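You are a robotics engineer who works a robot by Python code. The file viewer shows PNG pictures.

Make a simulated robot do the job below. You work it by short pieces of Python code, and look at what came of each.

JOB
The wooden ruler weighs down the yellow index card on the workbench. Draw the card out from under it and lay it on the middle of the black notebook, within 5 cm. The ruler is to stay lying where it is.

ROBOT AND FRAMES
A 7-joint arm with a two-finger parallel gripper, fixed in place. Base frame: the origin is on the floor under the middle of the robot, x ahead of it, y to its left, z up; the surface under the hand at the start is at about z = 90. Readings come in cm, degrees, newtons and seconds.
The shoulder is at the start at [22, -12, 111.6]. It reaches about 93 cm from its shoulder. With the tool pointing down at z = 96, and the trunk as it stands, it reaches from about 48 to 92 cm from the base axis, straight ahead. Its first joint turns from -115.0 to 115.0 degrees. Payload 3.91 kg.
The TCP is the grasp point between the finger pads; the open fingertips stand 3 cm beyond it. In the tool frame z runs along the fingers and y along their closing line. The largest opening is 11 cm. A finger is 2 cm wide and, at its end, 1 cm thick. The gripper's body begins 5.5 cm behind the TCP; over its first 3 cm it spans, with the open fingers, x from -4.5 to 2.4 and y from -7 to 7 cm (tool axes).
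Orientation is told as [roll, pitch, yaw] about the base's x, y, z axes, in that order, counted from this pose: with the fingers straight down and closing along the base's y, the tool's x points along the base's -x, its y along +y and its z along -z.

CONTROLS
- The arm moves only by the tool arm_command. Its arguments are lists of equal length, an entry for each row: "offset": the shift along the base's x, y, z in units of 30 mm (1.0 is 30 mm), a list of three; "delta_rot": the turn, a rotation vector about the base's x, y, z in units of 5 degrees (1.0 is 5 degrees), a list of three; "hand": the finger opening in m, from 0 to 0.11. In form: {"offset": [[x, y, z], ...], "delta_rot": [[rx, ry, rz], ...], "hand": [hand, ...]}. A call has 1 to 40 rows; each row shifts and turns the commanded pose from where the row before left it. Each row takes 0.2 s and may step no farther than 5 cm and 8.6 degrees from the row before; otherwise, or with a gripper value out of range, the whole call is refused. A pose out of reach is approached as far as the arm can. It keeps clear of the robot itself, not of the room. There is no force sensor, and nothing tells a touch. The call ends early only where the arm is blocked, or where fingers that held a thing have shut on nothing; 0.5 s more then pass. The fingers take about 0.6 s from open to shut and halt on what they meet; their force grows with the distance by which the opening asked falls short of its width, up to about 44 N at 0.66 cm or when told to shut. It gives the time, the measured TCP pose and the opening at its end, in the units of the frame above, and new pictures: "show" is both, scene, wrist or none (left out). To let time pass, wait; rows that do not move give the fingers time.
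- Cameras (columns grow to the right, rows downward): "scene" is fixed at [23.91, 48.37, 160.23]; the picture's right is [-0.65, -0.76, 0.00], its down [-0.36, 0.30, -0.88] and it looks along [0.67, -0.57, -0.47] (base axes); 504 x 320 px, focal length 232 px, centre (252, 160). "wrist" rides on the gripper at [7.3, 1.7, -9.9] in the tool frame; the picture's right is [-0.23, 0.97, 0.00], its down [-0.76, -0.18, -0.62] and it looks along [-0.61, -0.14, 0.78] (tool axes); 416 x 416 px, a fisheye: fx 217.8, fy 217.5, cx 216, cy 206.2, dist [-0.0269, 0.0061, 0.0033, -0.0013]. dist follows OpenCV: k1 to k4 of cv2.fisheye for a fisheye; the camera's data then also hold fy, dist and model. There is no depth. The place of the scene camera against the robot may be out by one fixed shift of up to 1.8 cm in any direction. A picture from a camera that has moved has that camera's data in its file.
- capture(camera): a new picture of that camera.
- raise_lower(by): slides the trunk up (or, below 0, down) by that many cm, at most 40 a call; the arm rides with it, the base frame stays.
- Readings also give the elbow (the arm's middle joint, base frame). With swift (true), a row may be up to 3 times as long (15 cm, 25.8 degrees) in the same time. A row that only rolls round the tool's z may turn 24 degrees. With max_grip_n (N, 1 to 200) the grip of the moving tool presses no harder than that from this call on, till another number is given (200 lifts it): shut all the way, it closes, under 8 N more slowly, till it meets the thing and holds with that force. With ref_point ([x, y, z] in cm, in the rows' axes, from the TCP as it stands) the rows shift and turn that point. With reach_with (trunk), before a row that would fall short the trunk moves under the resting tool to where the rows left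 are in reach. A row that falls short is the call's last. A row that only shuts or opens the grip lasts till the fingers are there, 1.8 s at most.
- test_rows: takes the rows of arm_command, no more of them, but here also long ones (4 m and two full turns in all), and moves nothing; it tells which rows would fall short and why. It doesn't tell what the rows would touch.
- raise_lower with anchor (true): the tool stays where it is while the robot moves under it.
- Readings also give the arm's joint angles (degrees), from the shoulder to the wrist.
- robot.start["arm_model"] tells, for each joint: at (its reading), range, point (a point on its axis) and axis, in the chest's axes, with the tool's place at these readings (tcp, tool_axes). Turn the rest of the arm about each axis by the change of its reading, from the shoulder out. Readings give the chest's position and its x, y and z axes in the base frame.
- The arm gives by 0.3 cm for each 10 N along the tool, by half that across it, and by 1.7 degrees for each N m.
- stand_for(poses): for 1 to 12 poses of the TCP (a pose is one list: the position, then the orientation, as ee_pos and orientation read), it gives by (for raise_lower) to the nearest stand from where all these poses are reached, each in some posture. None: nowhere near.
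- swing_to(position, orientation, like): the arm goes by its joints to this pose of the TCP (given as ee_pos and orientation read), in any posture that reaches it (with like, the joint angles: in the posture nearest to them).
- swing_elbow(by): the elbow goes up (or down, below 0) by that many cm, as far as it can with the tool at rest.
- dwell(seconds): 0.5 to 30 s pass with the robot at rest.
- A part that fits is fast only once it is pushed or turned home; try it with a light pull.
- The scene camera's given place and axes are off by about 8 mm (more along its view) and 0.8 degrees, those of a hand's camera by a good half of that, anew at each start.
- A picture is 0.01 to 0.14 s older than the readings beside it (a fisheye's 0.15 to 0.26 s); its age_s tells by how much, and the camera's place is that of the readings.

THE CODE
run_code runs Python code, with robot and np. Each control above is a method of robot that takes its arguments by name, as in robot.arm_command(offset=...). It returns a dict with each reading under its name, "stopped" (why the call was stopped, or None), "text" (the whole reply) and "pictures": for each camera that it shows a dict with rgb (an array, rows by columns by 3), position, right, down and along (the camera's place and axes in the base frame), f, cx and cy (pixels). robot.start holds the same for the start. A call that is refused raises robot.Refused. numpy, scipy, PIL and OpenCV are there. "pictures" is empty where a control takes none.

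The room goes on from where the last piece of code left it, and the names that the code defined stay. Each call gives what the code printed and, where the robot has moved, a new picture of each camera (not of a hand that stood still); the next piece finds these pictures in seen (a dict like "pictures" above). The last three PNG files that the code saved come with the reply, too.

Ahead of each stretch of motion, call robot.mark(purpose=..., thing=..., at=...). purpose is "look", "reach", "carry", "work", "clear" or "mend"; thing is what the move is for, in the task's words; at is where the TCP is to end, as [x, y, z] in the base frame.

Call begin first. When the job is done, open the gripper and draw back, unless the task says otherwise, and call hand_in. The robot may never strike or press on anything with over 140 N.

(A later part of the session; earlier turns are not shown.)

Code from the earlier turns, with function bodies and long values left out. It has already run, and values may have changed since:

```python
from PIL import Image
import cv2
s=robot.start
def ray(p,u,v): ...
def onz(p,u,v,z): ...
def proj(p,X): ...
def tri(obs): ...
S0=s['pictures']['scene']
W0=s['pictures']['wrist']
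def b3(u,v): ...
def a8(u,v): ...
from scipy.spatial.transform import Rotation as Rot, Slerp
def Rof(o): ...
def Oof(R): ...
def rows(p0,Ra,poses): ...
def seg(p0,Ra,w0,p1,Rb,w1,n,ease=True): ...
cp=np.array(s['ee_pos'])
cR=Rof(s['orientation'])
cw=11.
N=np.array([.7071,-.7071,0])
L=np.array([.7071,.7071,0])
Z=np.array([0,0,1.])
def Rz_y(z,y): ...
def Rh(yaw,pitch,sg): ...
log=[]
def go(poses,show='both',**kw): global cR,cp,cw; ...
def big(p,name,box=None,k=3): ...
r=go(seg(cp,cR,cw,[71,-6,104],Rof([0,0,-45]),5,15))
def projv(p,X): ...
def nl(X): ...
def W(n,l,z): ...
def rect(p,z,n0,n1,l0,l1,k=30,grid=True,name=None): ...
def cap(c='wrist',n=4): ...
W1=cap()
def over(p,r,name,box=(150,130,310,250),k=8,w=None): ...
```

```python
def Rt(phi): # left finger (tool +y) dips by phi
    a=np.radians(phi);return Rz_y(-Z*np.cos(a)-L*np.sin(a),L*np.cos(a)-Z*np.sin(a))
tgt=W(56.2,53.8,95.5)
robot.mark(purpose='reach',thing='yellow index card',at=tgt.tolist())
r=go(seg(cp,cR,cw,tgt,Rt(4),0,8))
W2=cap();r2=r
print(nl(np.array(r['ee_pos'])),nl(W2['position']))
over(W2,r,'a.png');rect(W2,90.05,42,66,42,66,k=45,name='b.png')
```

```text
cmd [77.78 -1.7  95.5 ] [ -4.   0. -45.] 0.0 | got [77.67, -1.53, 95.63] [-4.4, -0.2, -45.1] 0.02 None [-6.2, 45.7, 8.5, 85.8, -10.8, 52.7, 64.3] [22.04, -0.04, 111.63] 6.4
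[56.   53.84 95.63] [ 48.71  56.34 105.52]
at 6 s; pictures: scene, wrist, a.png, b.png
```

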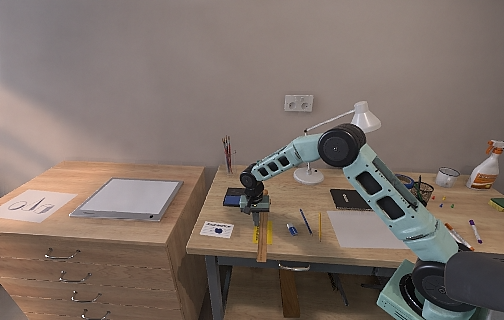

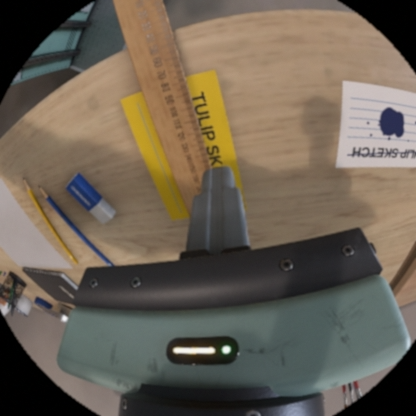

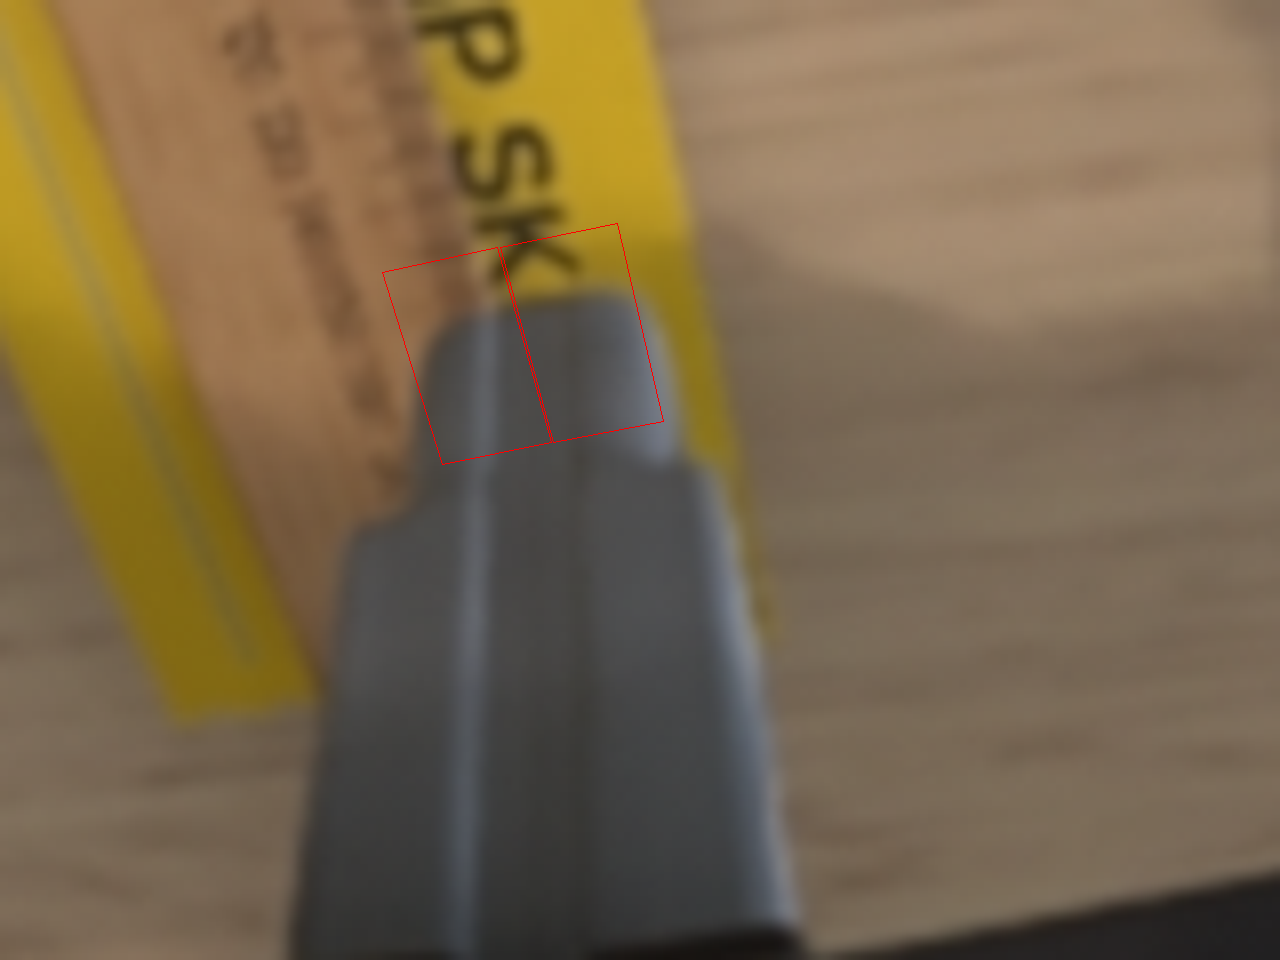

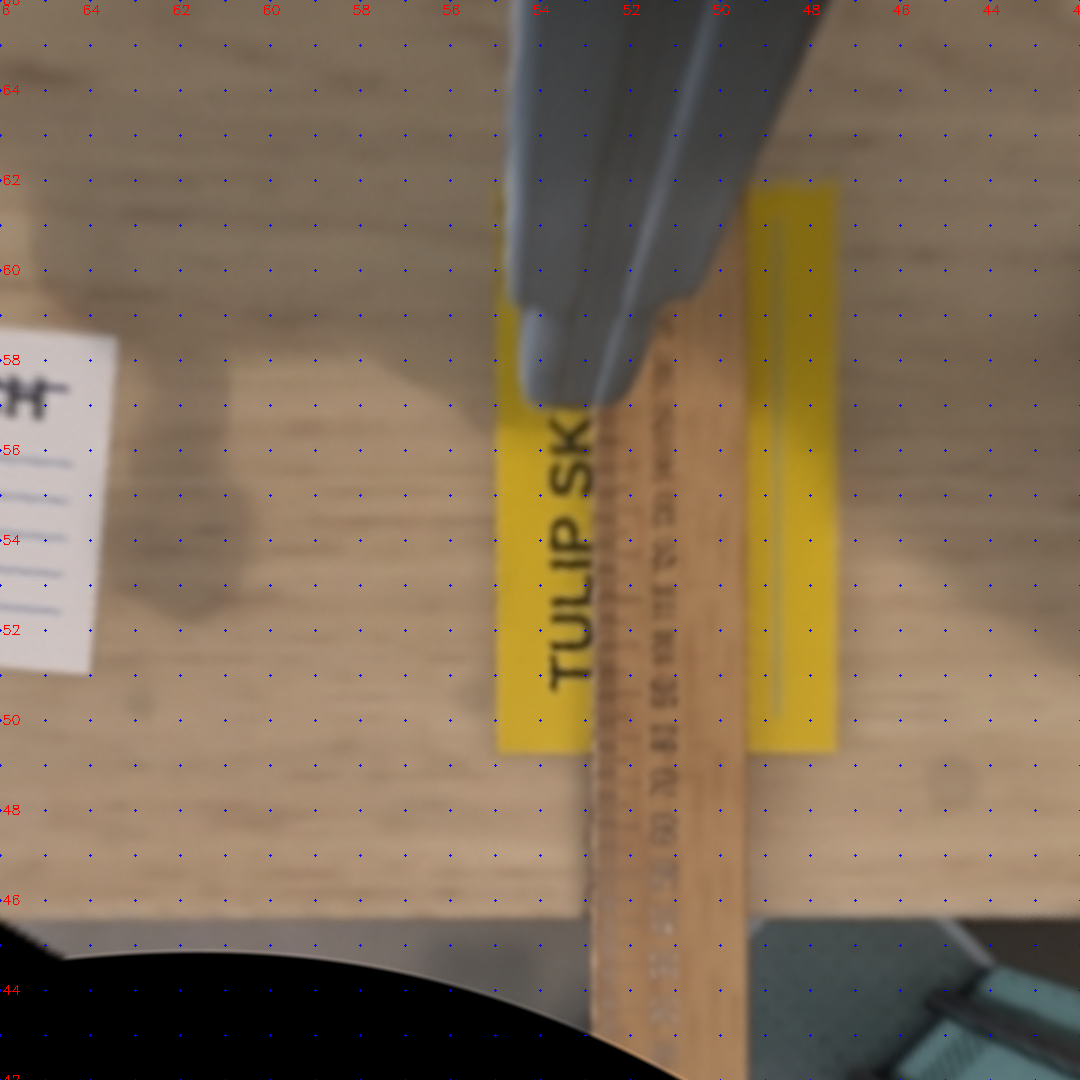

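```python
from scipy.optimize import least_squares
ob=[(W0,s,-1,(80+317/5-.5,130+273/5-.5)),(W0,s,1,(80+1084/5-.5,130+120/5-.5)),(W1,log[0],-1,(150+248/8-.5,130+372/8-.5)),(W1,log[0],1,(150+828/8-.5,130+252/8-.5))]
def f(q):
    return np.concatenate([proj(p,np.array(rr['ee_pos'])+Rof(rr['orientation'])@np.array([q[0],q[1]+sg*rr['width']/2,q[2]]))-uv for p,rr,sg,uv in ob])
o=least_squares(f,[1,0,3]);print(o.x,o.fun)
import matplotlib; matplotlib.use('Agg'); import matplotlib.pyplot as plt
fig,ax=plt.subplots(2,1,figsize=(13,9))
for p,c in((W1,'r'),(W2,'b')):
    im=rect(p,90.03,50,56,46,56,k=100,grid=False).astype(float).mean(0);ls=56-np.arange(1000)/100
    ax[0].plot(ls,im[:,2],c);ax[1].plot(ls,im[:,1],c)
for a in ax:a.grid();a.set_xticks(np.arange(46,56,.5))
plt.savefig('a.png')
```

```text
[0.52 0.2  2.71] [ 0.96  1.05  1.14  0.72 -0.51 -1.08 -1.37 -0.64]
Traceback (most recent call last):
  File "code9", line 7, in <module>
    import matplotlib; matplotlib.use('Agg'); import matplotlib.pyplot as plt
    ^^^^^^^^^^^^^^^^^
ModuleNotFoundError: No module named 'matplotlib'
at 6 s; pictures: none, as the robot has not moved
```

```python
for p,rr in((W0,s),(W1,log[0]),(W2,log[1])):
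    R=Rof(rr['orientation']);print(R.T@(p['position']-rr['ee_pos']),100*R.T@p['along'])
def f(q):
    return np.concatenate([proj(p,np.array(rr['ee_pos'])+Rof(rr['orientation'])@np.array([q[0],q[1]+sg*(rr['width']/2+q[3]),q[2]]))-uv for p,rr,sg,uv in ob])
o=least_squares(f,[1,0,3,0]);print(o.x,o.fun)
def plot(curves,name,x0,x1):
    im=np.full((800,1400,3),255,'uint8')
    for x in np.arange(x0,x1,.5):
        X=int((x-x0)/(x1-x0)*1400);cv2.line(im,(X,0),(X,800),(210,210,210),1);cv2.putText(im,'%.1f'%x,(X+1,790),0,.45,(0,0,0),1)
    for xs,ys,c in curves:
        cv2.polylines(im,[np.c_[(xs-x0)/(x1-x0)*1400,800-ys*4].astype(int)],False,c,1)
    Image.fromarray(im).save(name)
cs=[]
for p,c in((W1,(255,0,0)),(W2,(0,0,255))):
    im=rect(p,90.03,50,56,46,56,k=100,grid=False).astype(float).mean(0);ls=56-np.arange(1000)/100
    cs+=[(ls,im[:,2],c),(ls,im[:,1],c)]
plot(cs,'a.png',46,56)
big(W2,'b.png',(100,0,230,120),9)
```

```text
[  7.35   1.68 -10.07] [-60.72 -14.23  78.17]
[  7.2    1.79 -10.01] [-60.78 -13.95  78.16]
[  7.27   1.72 -10.08] [-60.61 -14.03  78.28]
[0.38 0.17 2.98 0.09] [ 1.2   0.98  0.81  0.76 -1.04 -0.95 -0.77 -0.74]
at 6 s; pictures: a.png, b.png
```

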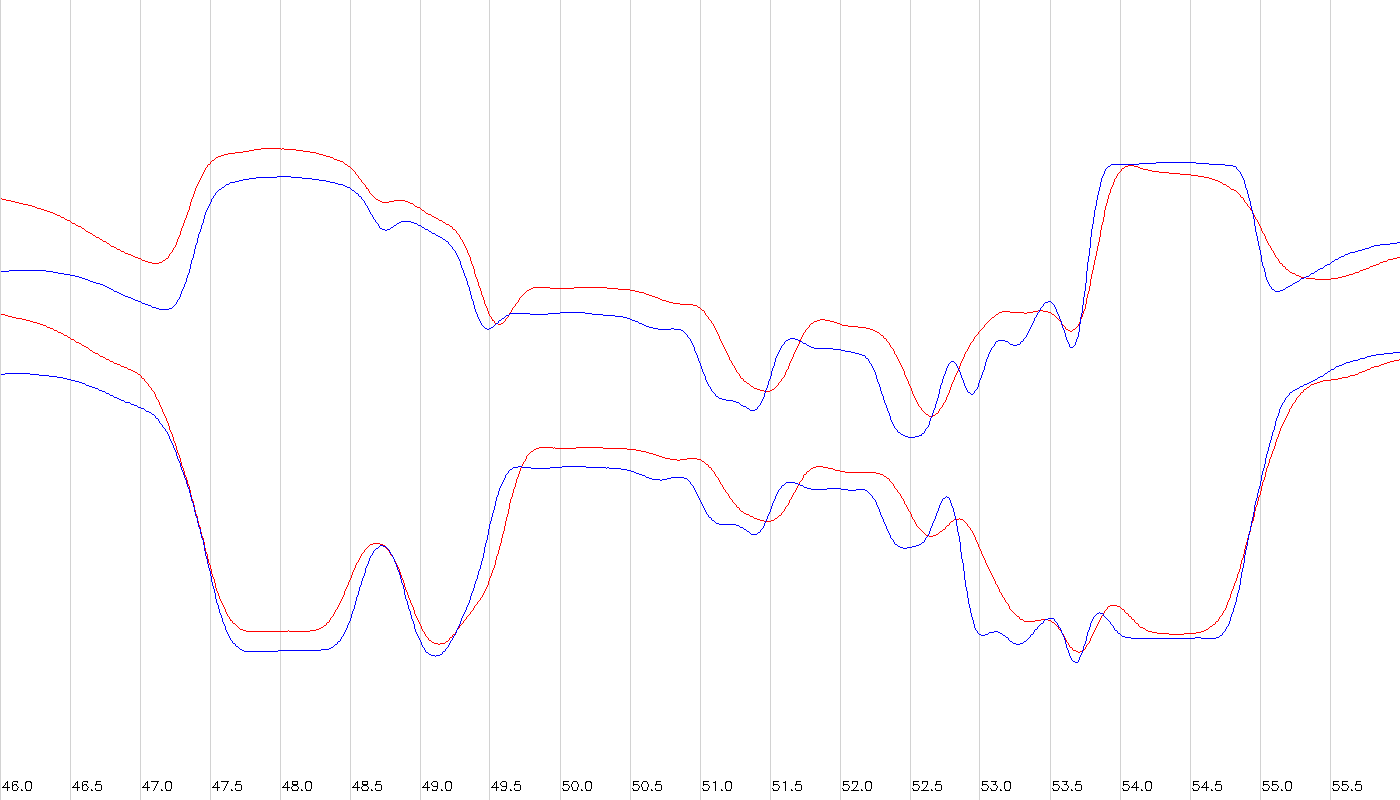

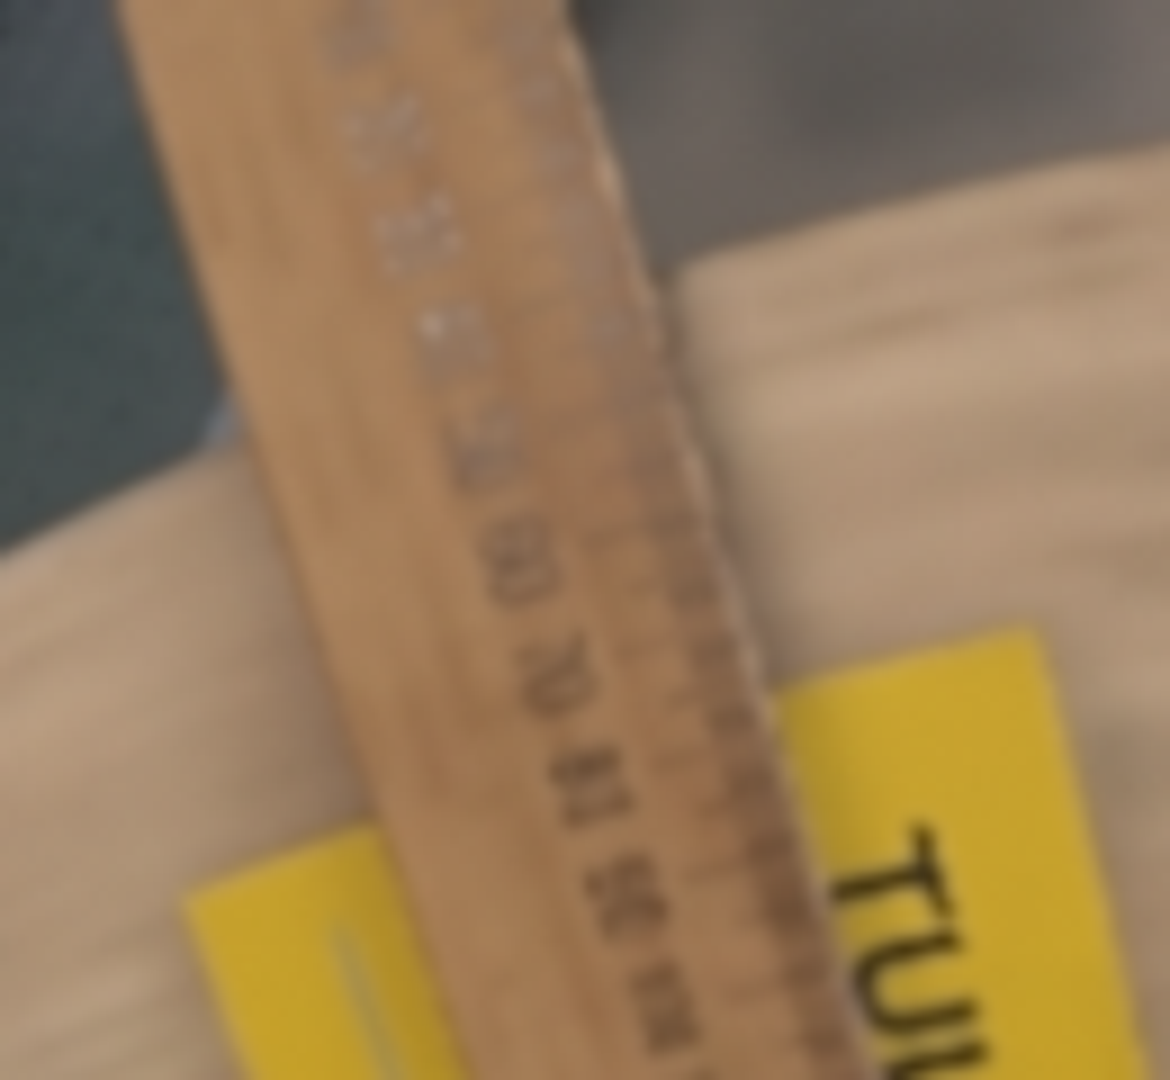

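```python
tgt=W(56.25,54.03,93.3)
robot.mark(purpose='reach',thing='yellow index card',at=tgt.tolist())
r=go(seg(cp,cR,cw,tgt,Rt(3),0,5))
W3=cap()
print(nl(np.array(r['ee_pos'])),nl(W3['position']))
big(W3,'a.png',(150,110,310,230),8);rect(W3,90.03,44,64,44,64,k=55,name='b.png')
```

```text
cmd [77.98 -1.57 93.3 ] [ -3.   0. -45.] 0.0 | got [77.91, -1.54, 93.58] [-3.3, 0.0, -45.3] 0.02 None [-5.9, 47.6, 8.5, 86.3, -10.6, 49.6, 64.1] [22.04, -0.04, 111.63] 7.8
[56.18 54.   93.58] [ 48.97  56.43 103.32]
at 8 s; pictures: scene, wrist, a.png, b.png
```

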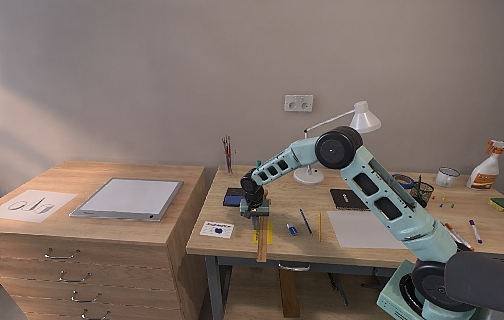

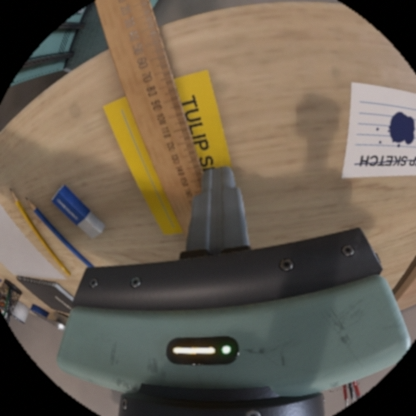

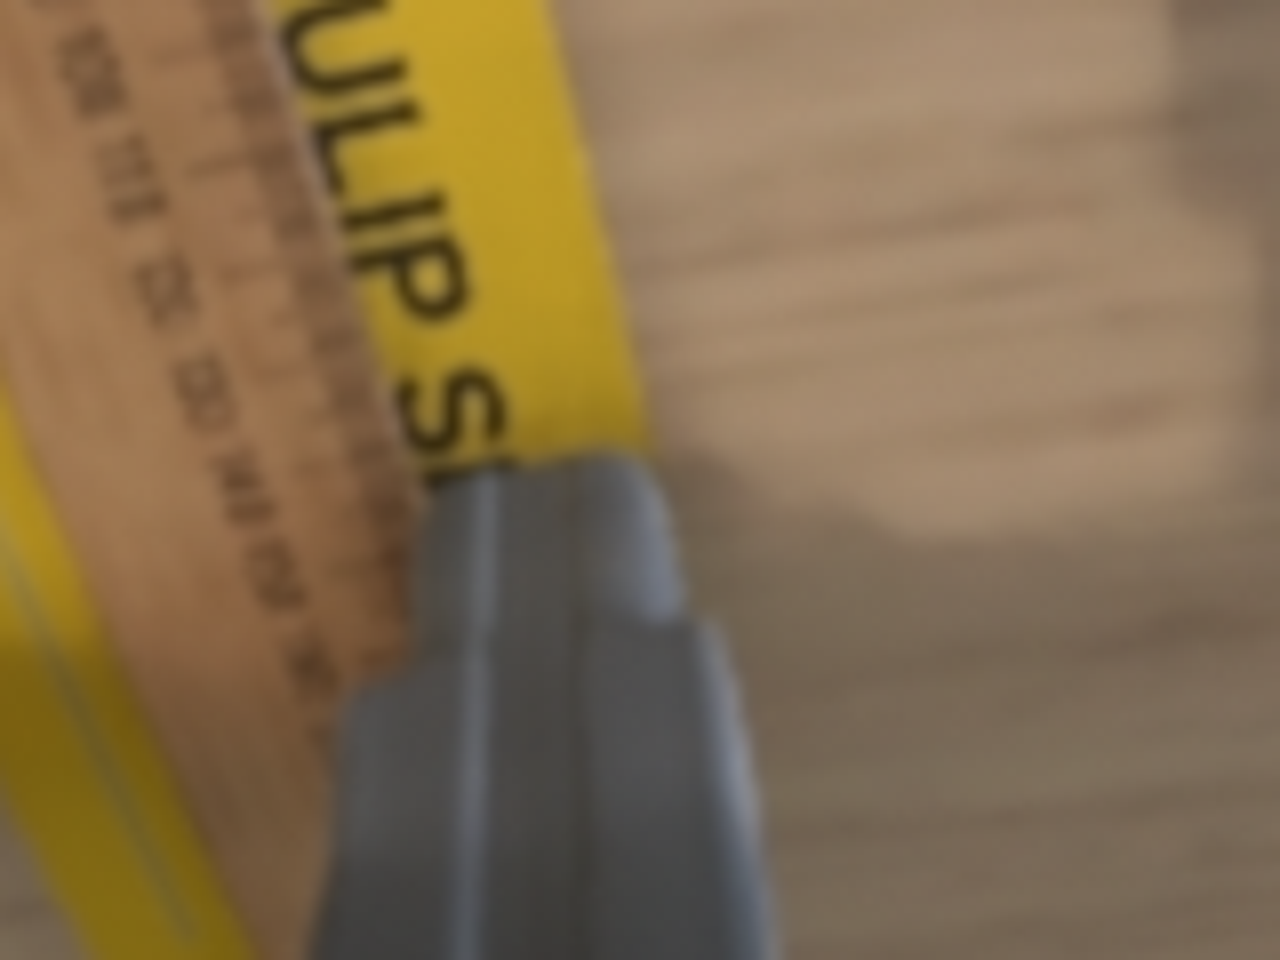

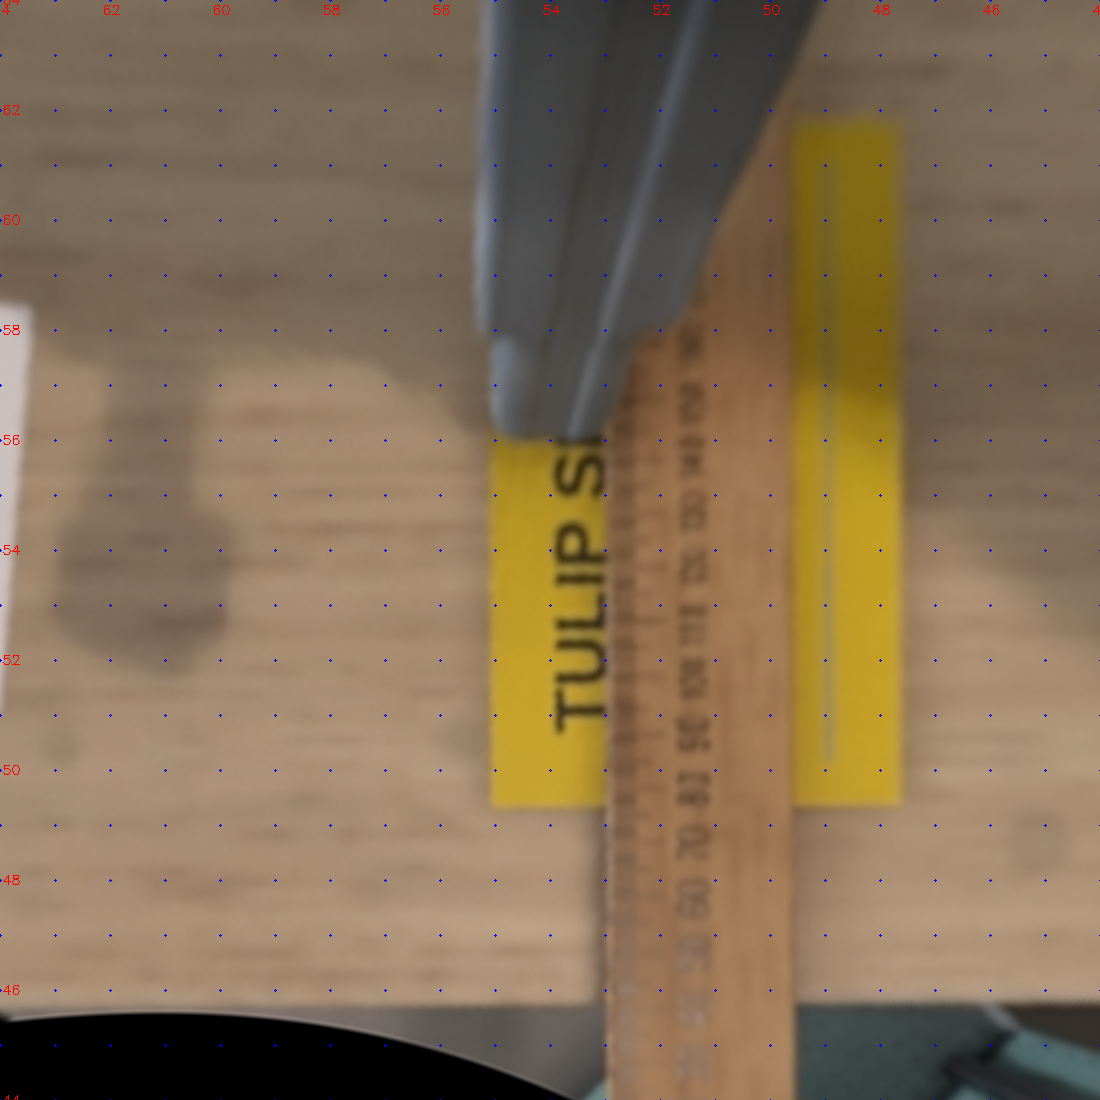

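```python
def camR(p):
    return Rot.from_matrix(np.c_[p['right'],p['down'],p['along']]).as_matrix()
def setpose(p,pos,R):
    q=dict(p);q['position']=np.array(pos);q['right'],q['down'],q['along']=R.T;return q
def raysv(p,uv):
    xd=(uv[:,0]-p['cx'])/p['f']; yd=(uv[:,1]-p['cy'])/p['fy'];td=np.hypot(xd,yd);t=td.copy();k=p['dist']
    for i in range(20): t=td/(1+k[0]*t**2+k[1]*t**4+k[2]*t**6+k[3]*t**8)
    return np.c_[np.sin(t)*xd/td,np.sin(t)*yd/td,np.cos(t)]
def fmask(w):
    m=np.zeros((416,416),'uint8');cv2.circle(m,(216,206),226,255,-1);m[:4]=0;m[:,:4]=0;m[:,-4:]=0
    cv2.fillPoly(m,[np.array([[60,262],[380,215],[416,290],[416,416],[40,416]])],0)
    xl=216-13.7*w/2;xr=216+15.2*w/2;yl=168+3.2*w/2;yr=168-3*w/2
    cv2.fillPoly(m,[np.array([[xl-18,yl-4],[xl+8,yl-6],[xl+14,yl+18],[xl+8,270],[xl-32-2*w,270]]).astype(int)],0)
    cv2.fillPoly(m,[np.array([[xr+20,yr-7],[xr-6,yr-5],[xr-6,270],[xr+40+4*w,250]]).astype(int)],0)
    return m
def hp(im):
    g=np.log(cv2.cvtColor(im,cv2.COLOR_RGB2GRAY).astype('f')+5);return cv2.GaussianBlur(g,(0,0),1)-cv2.GaussianBlur(g,(0,0),6)
ZT=90.0
def match(pa,wa,pb,wb,excl=[(49.1,53.3)],k=20,h=22,thr=.75):
    box=(44,68,32,72);A=hp(rect(pa,ZT,*box,k=k,grid=False));B=hp(rect(pb,ZT,*box,k=k,grid=False))
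    M=(rect({**pa,'rgb':fmask(wa)},ZT,*box,k=k,grid=False)>200)&(rect({**pb,'rgb':fmask(wb)},ZT,*box,k=k,grid=False)>200)
    for a,b in excl: M[:,max(0,int((72-b)*k)):int((72-a)*k)]=False
    M[int((68-46.2)*k):]=False
    M[int((68-61.5)*k):int((68-53.5)*k),int((72-42)*k):]=False;M[:,int((72-35)*k):]=False
    out=[];sr=10
    for y in range(h+sr,A.shape[0]-h-sr,16):
        for x in range(h+sr,A.shape[1]-h-sr,16):
            if not M[y-h:y+h+1,x-h:x+h+1].all():continue
            T=A[y-h:y+h+1,x-h:x+h+1];C=cv2.matchTemplate(B[y-h-sr:y+h+sr+1,x-h-sr:x+h+sr+1],T,cv2.TM_CCOEFF_NORMED)
            j,i=np.unravel_index(C.argmax(),C.shape)
            if C.max()<thr or min(i,j)==0 or max(i,j)==2*sr:continue
            g=np.array([C[j,i+1]-C[j,i-1],C[j+1,i]-C[j-1,i]])/2
            c=(C[j+1,i+1]+C[j-1,i-1]-C[j+1,i-1]-C[j-1,i+1])/4
            H=-np.array([[C[j,i+1]+C[j,i-1]-2*C[j,i],c],[c,C[j+1,i]+C[j-1,i]-2*C[j,i]]])
            ev,V=np.linalg.eigh(H)
            if ev[0]<=1e-4:continue
            d=np.linalg.solve(H,g)+[i-sr,j-sr]
            Xa=W(68-y/k,72-x/k,ZT);Xb=W(68-(y+d[1])/k,72-(x+d[0])/k,ZT)
            Wt=(V*np.sqrt(ev/(1.03-C.max()))).T@np.array([-L,-N])*k*4
            out.append((proj(pa,Xa),proj(pb,Xb),Wt))
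    return raysv(pa,np.array([o[0] for o in out])),raysv(pb,np.array([o[1] for o in out])),np.array([o[2] for o in out])
def hit(pos,R,d):
    w=d@R.T;return pos+w*((ZT-pos[2])/w[:,2])[:,None]
def bundle(ps,ms):
    Rs=[camR(p) for p in ps]
    def un(q): return [(p['position']+q[6*i:6*i+3]+q[-4]*Z,Rot.from_rotvec(q[6*i+3:6*i+6],degrees=True).as_matrix()@Rs[i]@Rot.from_rotvec(q[-3:],degrees=True).as_matrix()) for i,p in enumerate(ps)]
    def f(q):
        P=un(q);e=[q[:-4]/np.tile([.08]*3+[.15]*3,len(ps)),q[-4:]/[.5,.4,.4,.4]]
        for (i,j),(a,b,Wt) in ms.items(): e.append(np.einsum('nij,nj->ni',Wt,hit(*P[i],a)-hit(*P[j],b)).ravel())
        return np.concatenate(e)
    o=least_squares(f,np.zeros(6*len(ps)+4),loss='soft_l1');print('rms',np.sqrt(np.mean(o.fun**2)),'common',o.x[-4:]);print(o.x[:-4].reshape(-1,6))
    return [setpose(p,*P) for p,P in zip(ps,un(o.x))]
ps=[W1,W2,W3];ws=[5,0,0]
ms={(i,j):match(ps[i],ws[i],ps[j],ws[j]) for i,j in[(0,1),(1,2),(0,2)]};print({k:len(v[0]) for k,v in ms.items()})
Q=bundle(ps,ms)
for q in Q:print(nl(q['position']))
for z in (90.03,90.2,90.4,90.6):
    X=onz(Q[2],215.8,167.6,z);print(z,nl(X),Rof(r['orientation']).T@(X-Q[2]['position']))
rect(Q[2],90.0,44,64,44,64,k=55,name='b.png');
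```

```text
{(0, 1): 457, (1, 2): 405, (0, 2): 293}
rms 3.0845167470439727 common [-14.28  -0.02   0.04   0.03]
[[ 6.7   4.78 -8.04  0.05 -0.04  0.06]
 [-0.   -0.12 -0.01  0.01  0.01  0.03]
 [-0.24 -0.01  2.03 -0.06  0.02 -0.1 ]]
[48.69 55.55 91.89]
[48.79 56.25 91.23]
[48.8  56.25 91.07]
90.03 [49.36 56.06 90.03] [-0.55 -0.13  1.05]
90.2 [49.27 56.09 90.2 ] [-0.46 -0.11  0.88]
90.4 [49.16 56.13 90.4 ] [-0.36 -0.08  0.68]
90.6 [49.06 56.17 90.6 ] [-0.25 -0.06  0.48]
at 8 s; pictures: b.png
```

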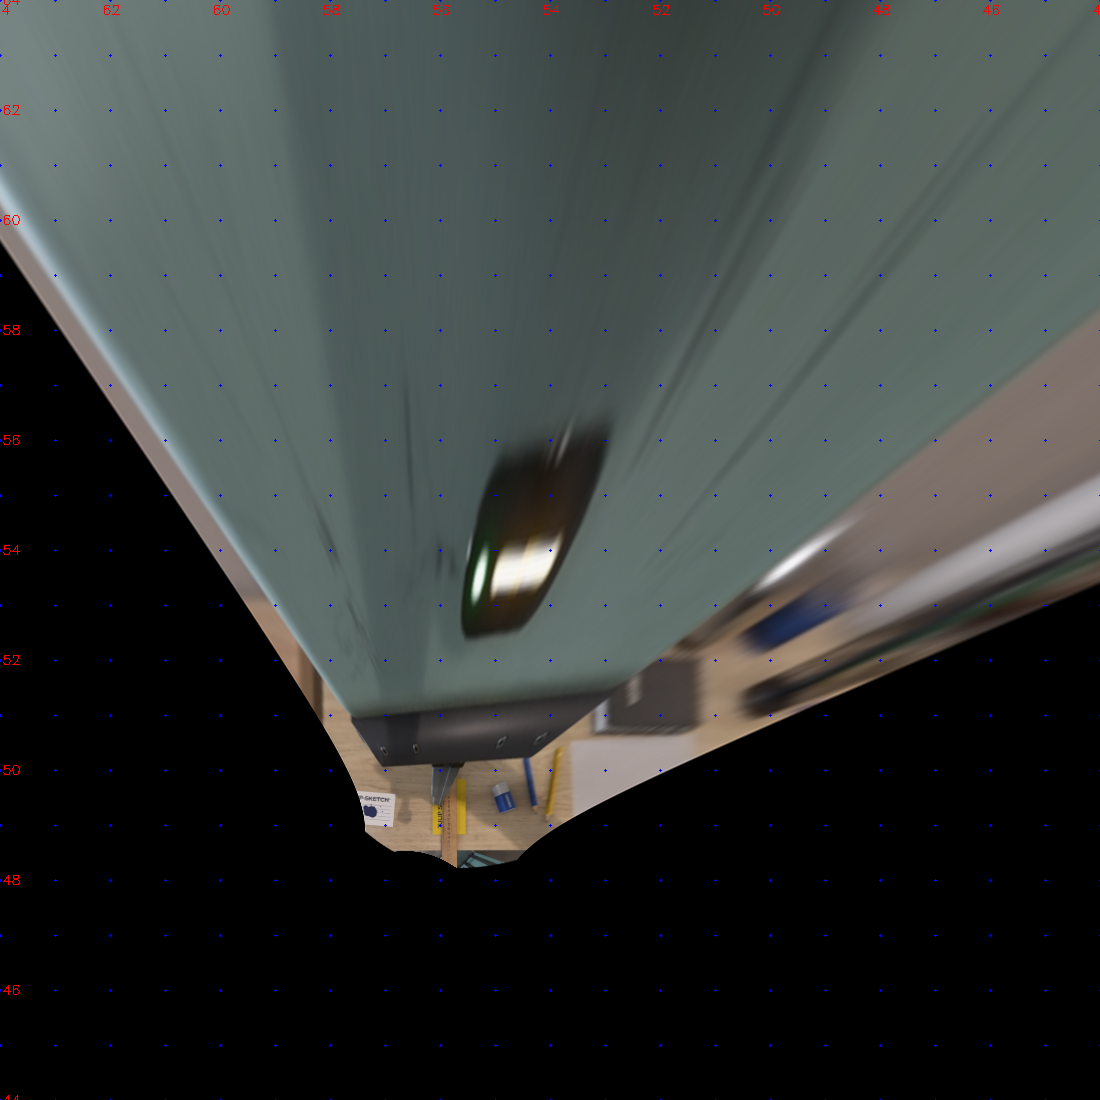

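```python
def bundle(ps,ms):
    Rs=[camR(p) for p in ps]
    def un(q): return [(p['position']+q[6*i:6*i+3]+q[-4]*Z,Rot.from_rotvec(q[6*i+3:6*i+6],degrees=True).as_matrix()@Rs[i]@Rot.from_rotvec(q[-3:],degrees=True).as_matrix()) for i,p in enumerate(ps)]
    def f(q):
        P=un(q);e=[q[:-4]/np.tile([.08]*3+[.15]*3,len(ps)),q[-4:]/[.5,.4,.4,.4]]
        for (i,j),(a,b,Wt) in ms.items():
            d=(hit(*P[i],a)-P[j][0])@P[j][1]
            x=.4*np.einsum('nij,nj->ni',Wt,hit(ps[j]['position'],Rs[j],d)-hit(ps[j]['position'],Rs[j],b)).ravel()
            e.append(np.sign(x)*np.sqrt(np.log1p(x*x)))
        return np.concatenate(e)
    o=least_squares(f,np.zeros(6*len(ps)+4));print('rms',np.sqrt(np.mean(o.fun**2)),'common',o.x[-4:]);print(o.x[:-4].reshape(-1,6))
    return [setpose(p,*P) for p,P in zip(ps,un(o.x))]
Q=bundle(ps,ms)
for q in Q:print(nl(q['position']))
for z in (90.03,90.2,90.4,90.6):
    X=onz(Q[2],215.8,167.6,z);print(z,nl(X),Rof(r['orientation']).T@(X-Q[2]['position']))
rect(Q[2],90.0,44,64,44,64,k=55,name='b.png');
```

```text
rms 0.4260783084882605 common [ 0.55  0.1  -0.24  0.14]
[[-0.04 -0.11 -0.1   0.03 -0.03  0.04]
 [ 0.07  0.05 -0.01  0.04  0.02  0.03]
 [-0.03  0.06  0.12 -0.07  0.03 -0.11]]
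[ 47.39  47.33 114.66]
[ 48.72  56.43 106.06]
[ 48.9   56.45 103.99]
90.03 [56.27 53.83 90.03] [-7.38 -1.78 14.08]
90.2 [56.18 53.86 90.2 ] [-7.29 -1.76 13.91]
90.4 [56.07 53.9  90.4 ] [-7.18 -1.73 13.71]
90.6 [55.97 53.93 90.6 ] [-7.08 -1.71 13.51]
at 8 s; pictures: b.png
```

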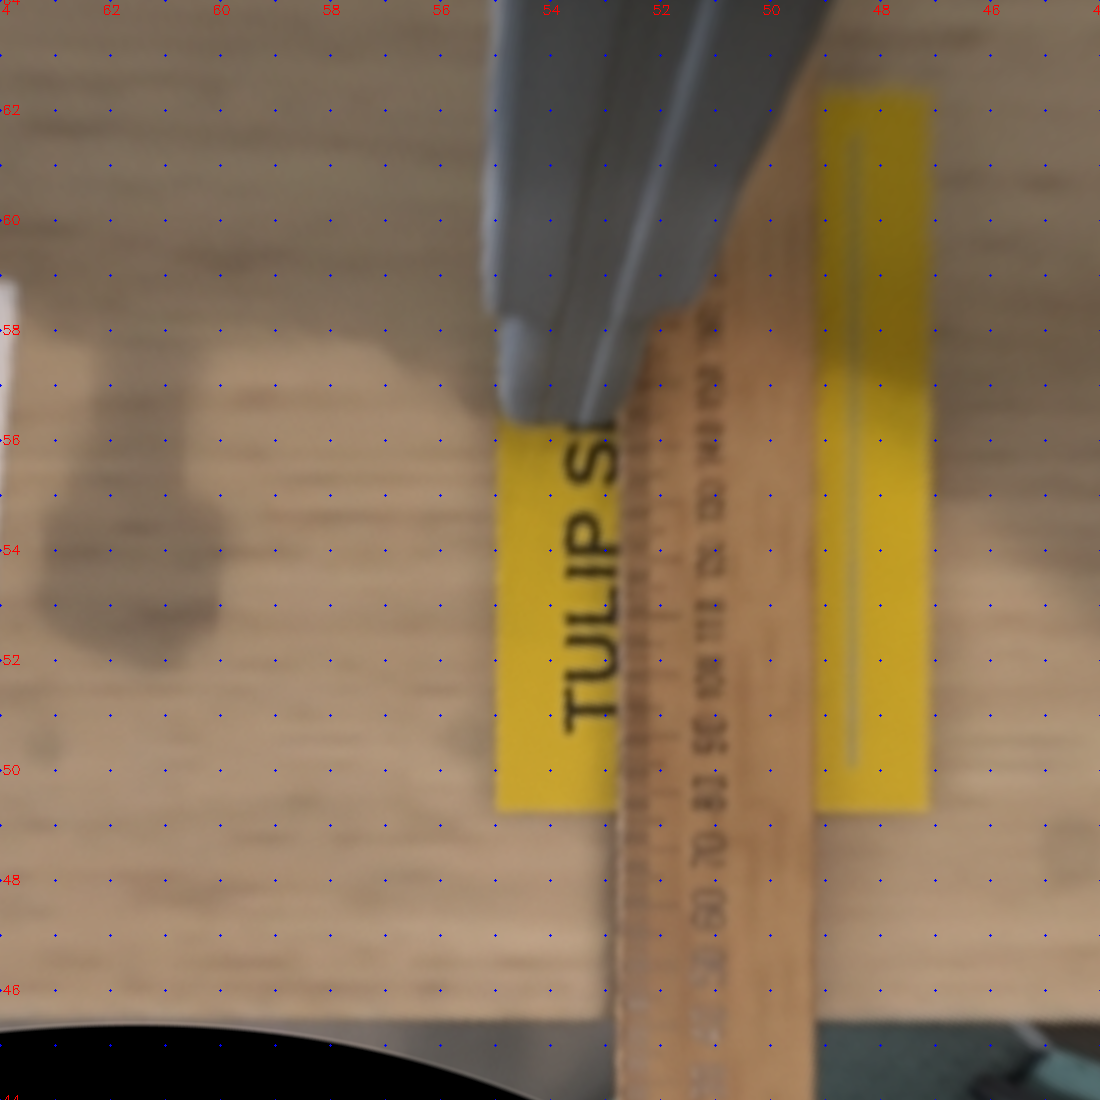

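```python
sc=1/1.033
c0=W(55,54,90)
REF=[setpose(q,c0+(q['position']-c0)*sc,camR(q)) for q in Q]
MC=Rot.from_rotvec([.1,-.24,.14],degrees=True).as_matrix()
def locate(p,w,excl=[(47,55.3)],refs=(0,1,2)):
    q=setpose(p,p['position']+[0,0,.1],camR(p)@MC)
    for it in range(2):
        mm=[(REF[i],match(REF[i],ws[i],q,w,excl)) for i in refs];R=camR(q)
        def f(x):
            e=[x/[.3,.3,.3,.5,.5,.5]]
            for ref,(a,b,Wt) in mm:
                d=(hit(ref['position'],camR(ref),a)-q['position']-x[:3])@(Rot.from_rotvec(x[3:],degrees=True).as_matrix()@R)
                y=.6*np.einsum('nij,nj->ni',Wt,hit(q['position'],R,d)-hit(q['position'],R,b)).ravel();e.append(np.sign(y)*np.sqrt(np.log1p(y*y)))
            return np.concatenate(e)
        o=least_squares(f,np.zeros(6));q=setpose(q,q['position']+o.x[:3],Rot.from_rotvec(o.x[3:],degrees=True).as_matrix()@R)
    return q
TC=Rot.from_matrix([Rof(rr['orientation']).T@camR(q) for q,rr in zip(REF,log)]).mean().as_matrix()
def toolof(q):
    R=camR(q)@TC.T;P=q['position']-R@np.array([7.27,1.73,-10.05]);return nl(P),Oof(R)
for q in REF:print(toolof(q))
tgt=W(56.25,54.05,92.65)
robot.mark(purpose='work',thing='yellow index card',at=tgt.tolist())
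r=go(seg(cp,cR,cw,tgt,Rt(3),0,4))
W4=cap();q=locate(W4,0);print(toolof(q))
big(W4,'a.png',(150,110,310,230),8);rect(q,90.03,44,64,44,64,k=55,name='b.png');
```

```text
(array([ 54.85,  45.79, 103.79]), array([  0.04,   0.25, -45.25]))
(array([56.2 , 53.84, 95.67]), array([ -4.35,  -0.11, -45.19]))
(array([56.36, 54.02, 93.61]), array([ -3.39,  -0.04, -45.27]))
cmd [77.99 -1.56 92.65] [ -3.   0. -45.] 0.0 | got [77.95, -1.58, 93.35] [-3.1, -0.1, -45.1] 0.02 None [-5.9, 48.1, 8.4, 86.2, -10.6, 49.1, 64.0] [22.12, -0.05, 111.67] 8.7
(array([56.49, 54.12, 93.16]), array([ -3.39,  -0.03, -45.26]))
at 9 s; pictures: scene, wrist, a.png, b.png
```

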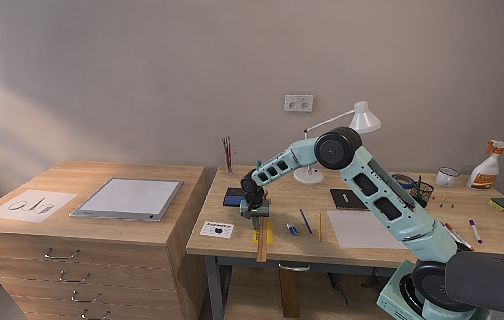

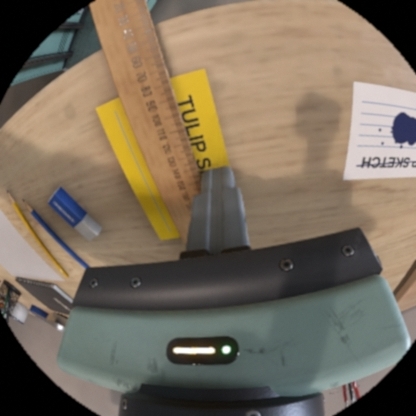

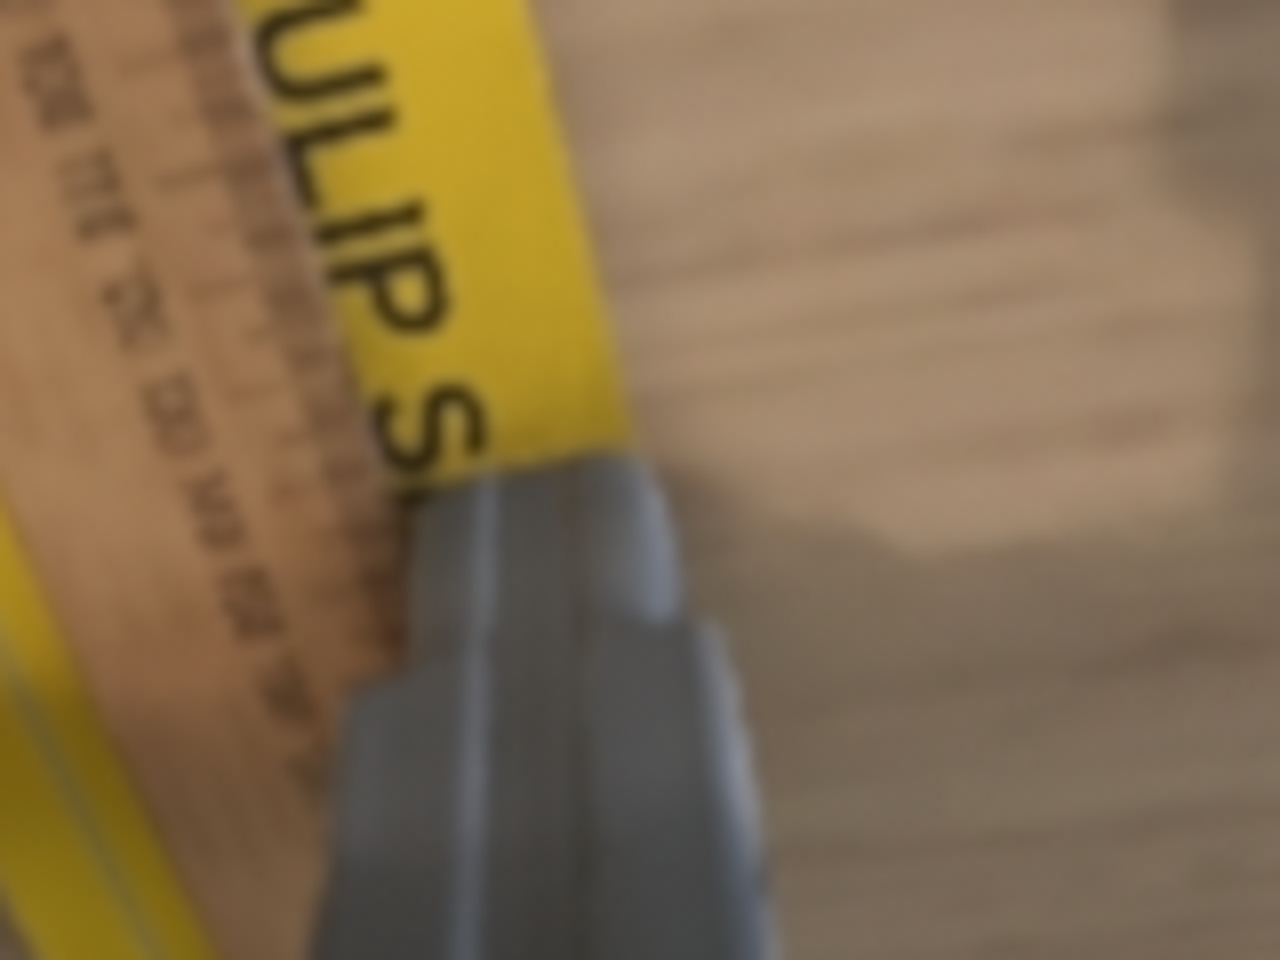

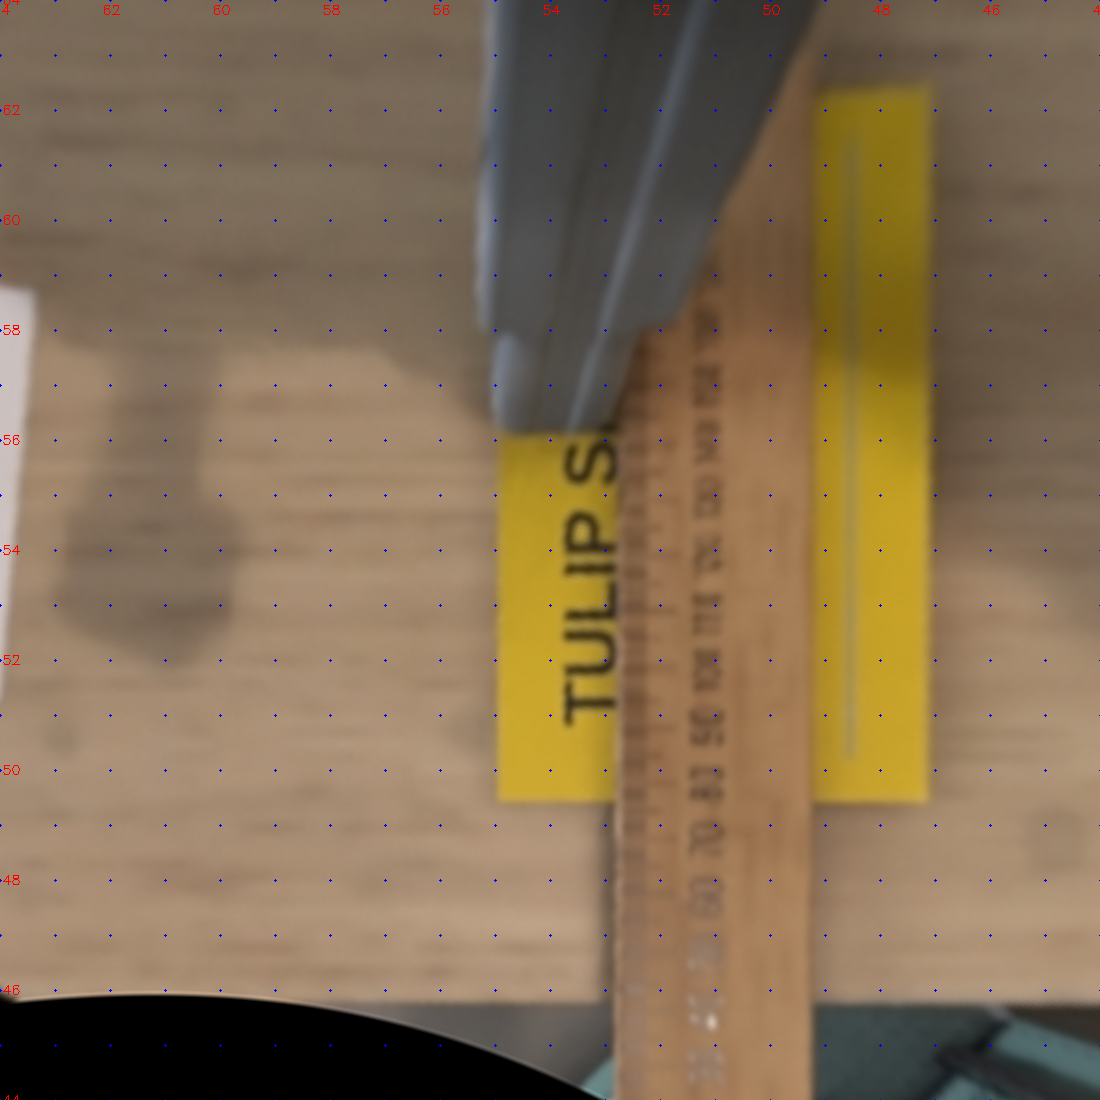

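```python
Bc=cp+cR@np.array([0,.8,3])
def drawpose(w,dz=.12,dl=-.15,h=.12,bias=.35):
    R=Rt(np.degrees(h/(w+1.7))-bias);k=min(1,w/1.1)
    return (Bc+(w+dl*k)*L+dz*k*Z-R@np.array([0,w/2+.8,3]),R,w)
poses=[drawpose(w) for w in np.arange(1,6)*.38]
robot.mark(purpose='work',thing='yellow index card',at=poses[-1][0].tolist())
r=go(poses)
W5=cap();q=locate(W5,r['width'],[(46.5,58)]);print(toolof(q))
big(W5,'a.png',(150,110,310,230),8);rect(q,90.03,44,64,44,64,k=55,name='b.png');
```

```text
cmd [78.51 -1.04 92.78] [ -1.56   0.   -45.  ] 1.9 | got [78.28, -1.07, 93.09] [-2.3, 0.1, -45.1] 1.92 None [-6.0, 48.5, 8.7, 85.3, -10.2, 48.9, 63.9] [22.11, -0.06, 111.66] 10.2
(array([56.45, 54.76, 93.1 ]), array([ -2.41,   0.12, -45.33]))
at 10 s; pictures: scene, wrist, a.png, b.png
```

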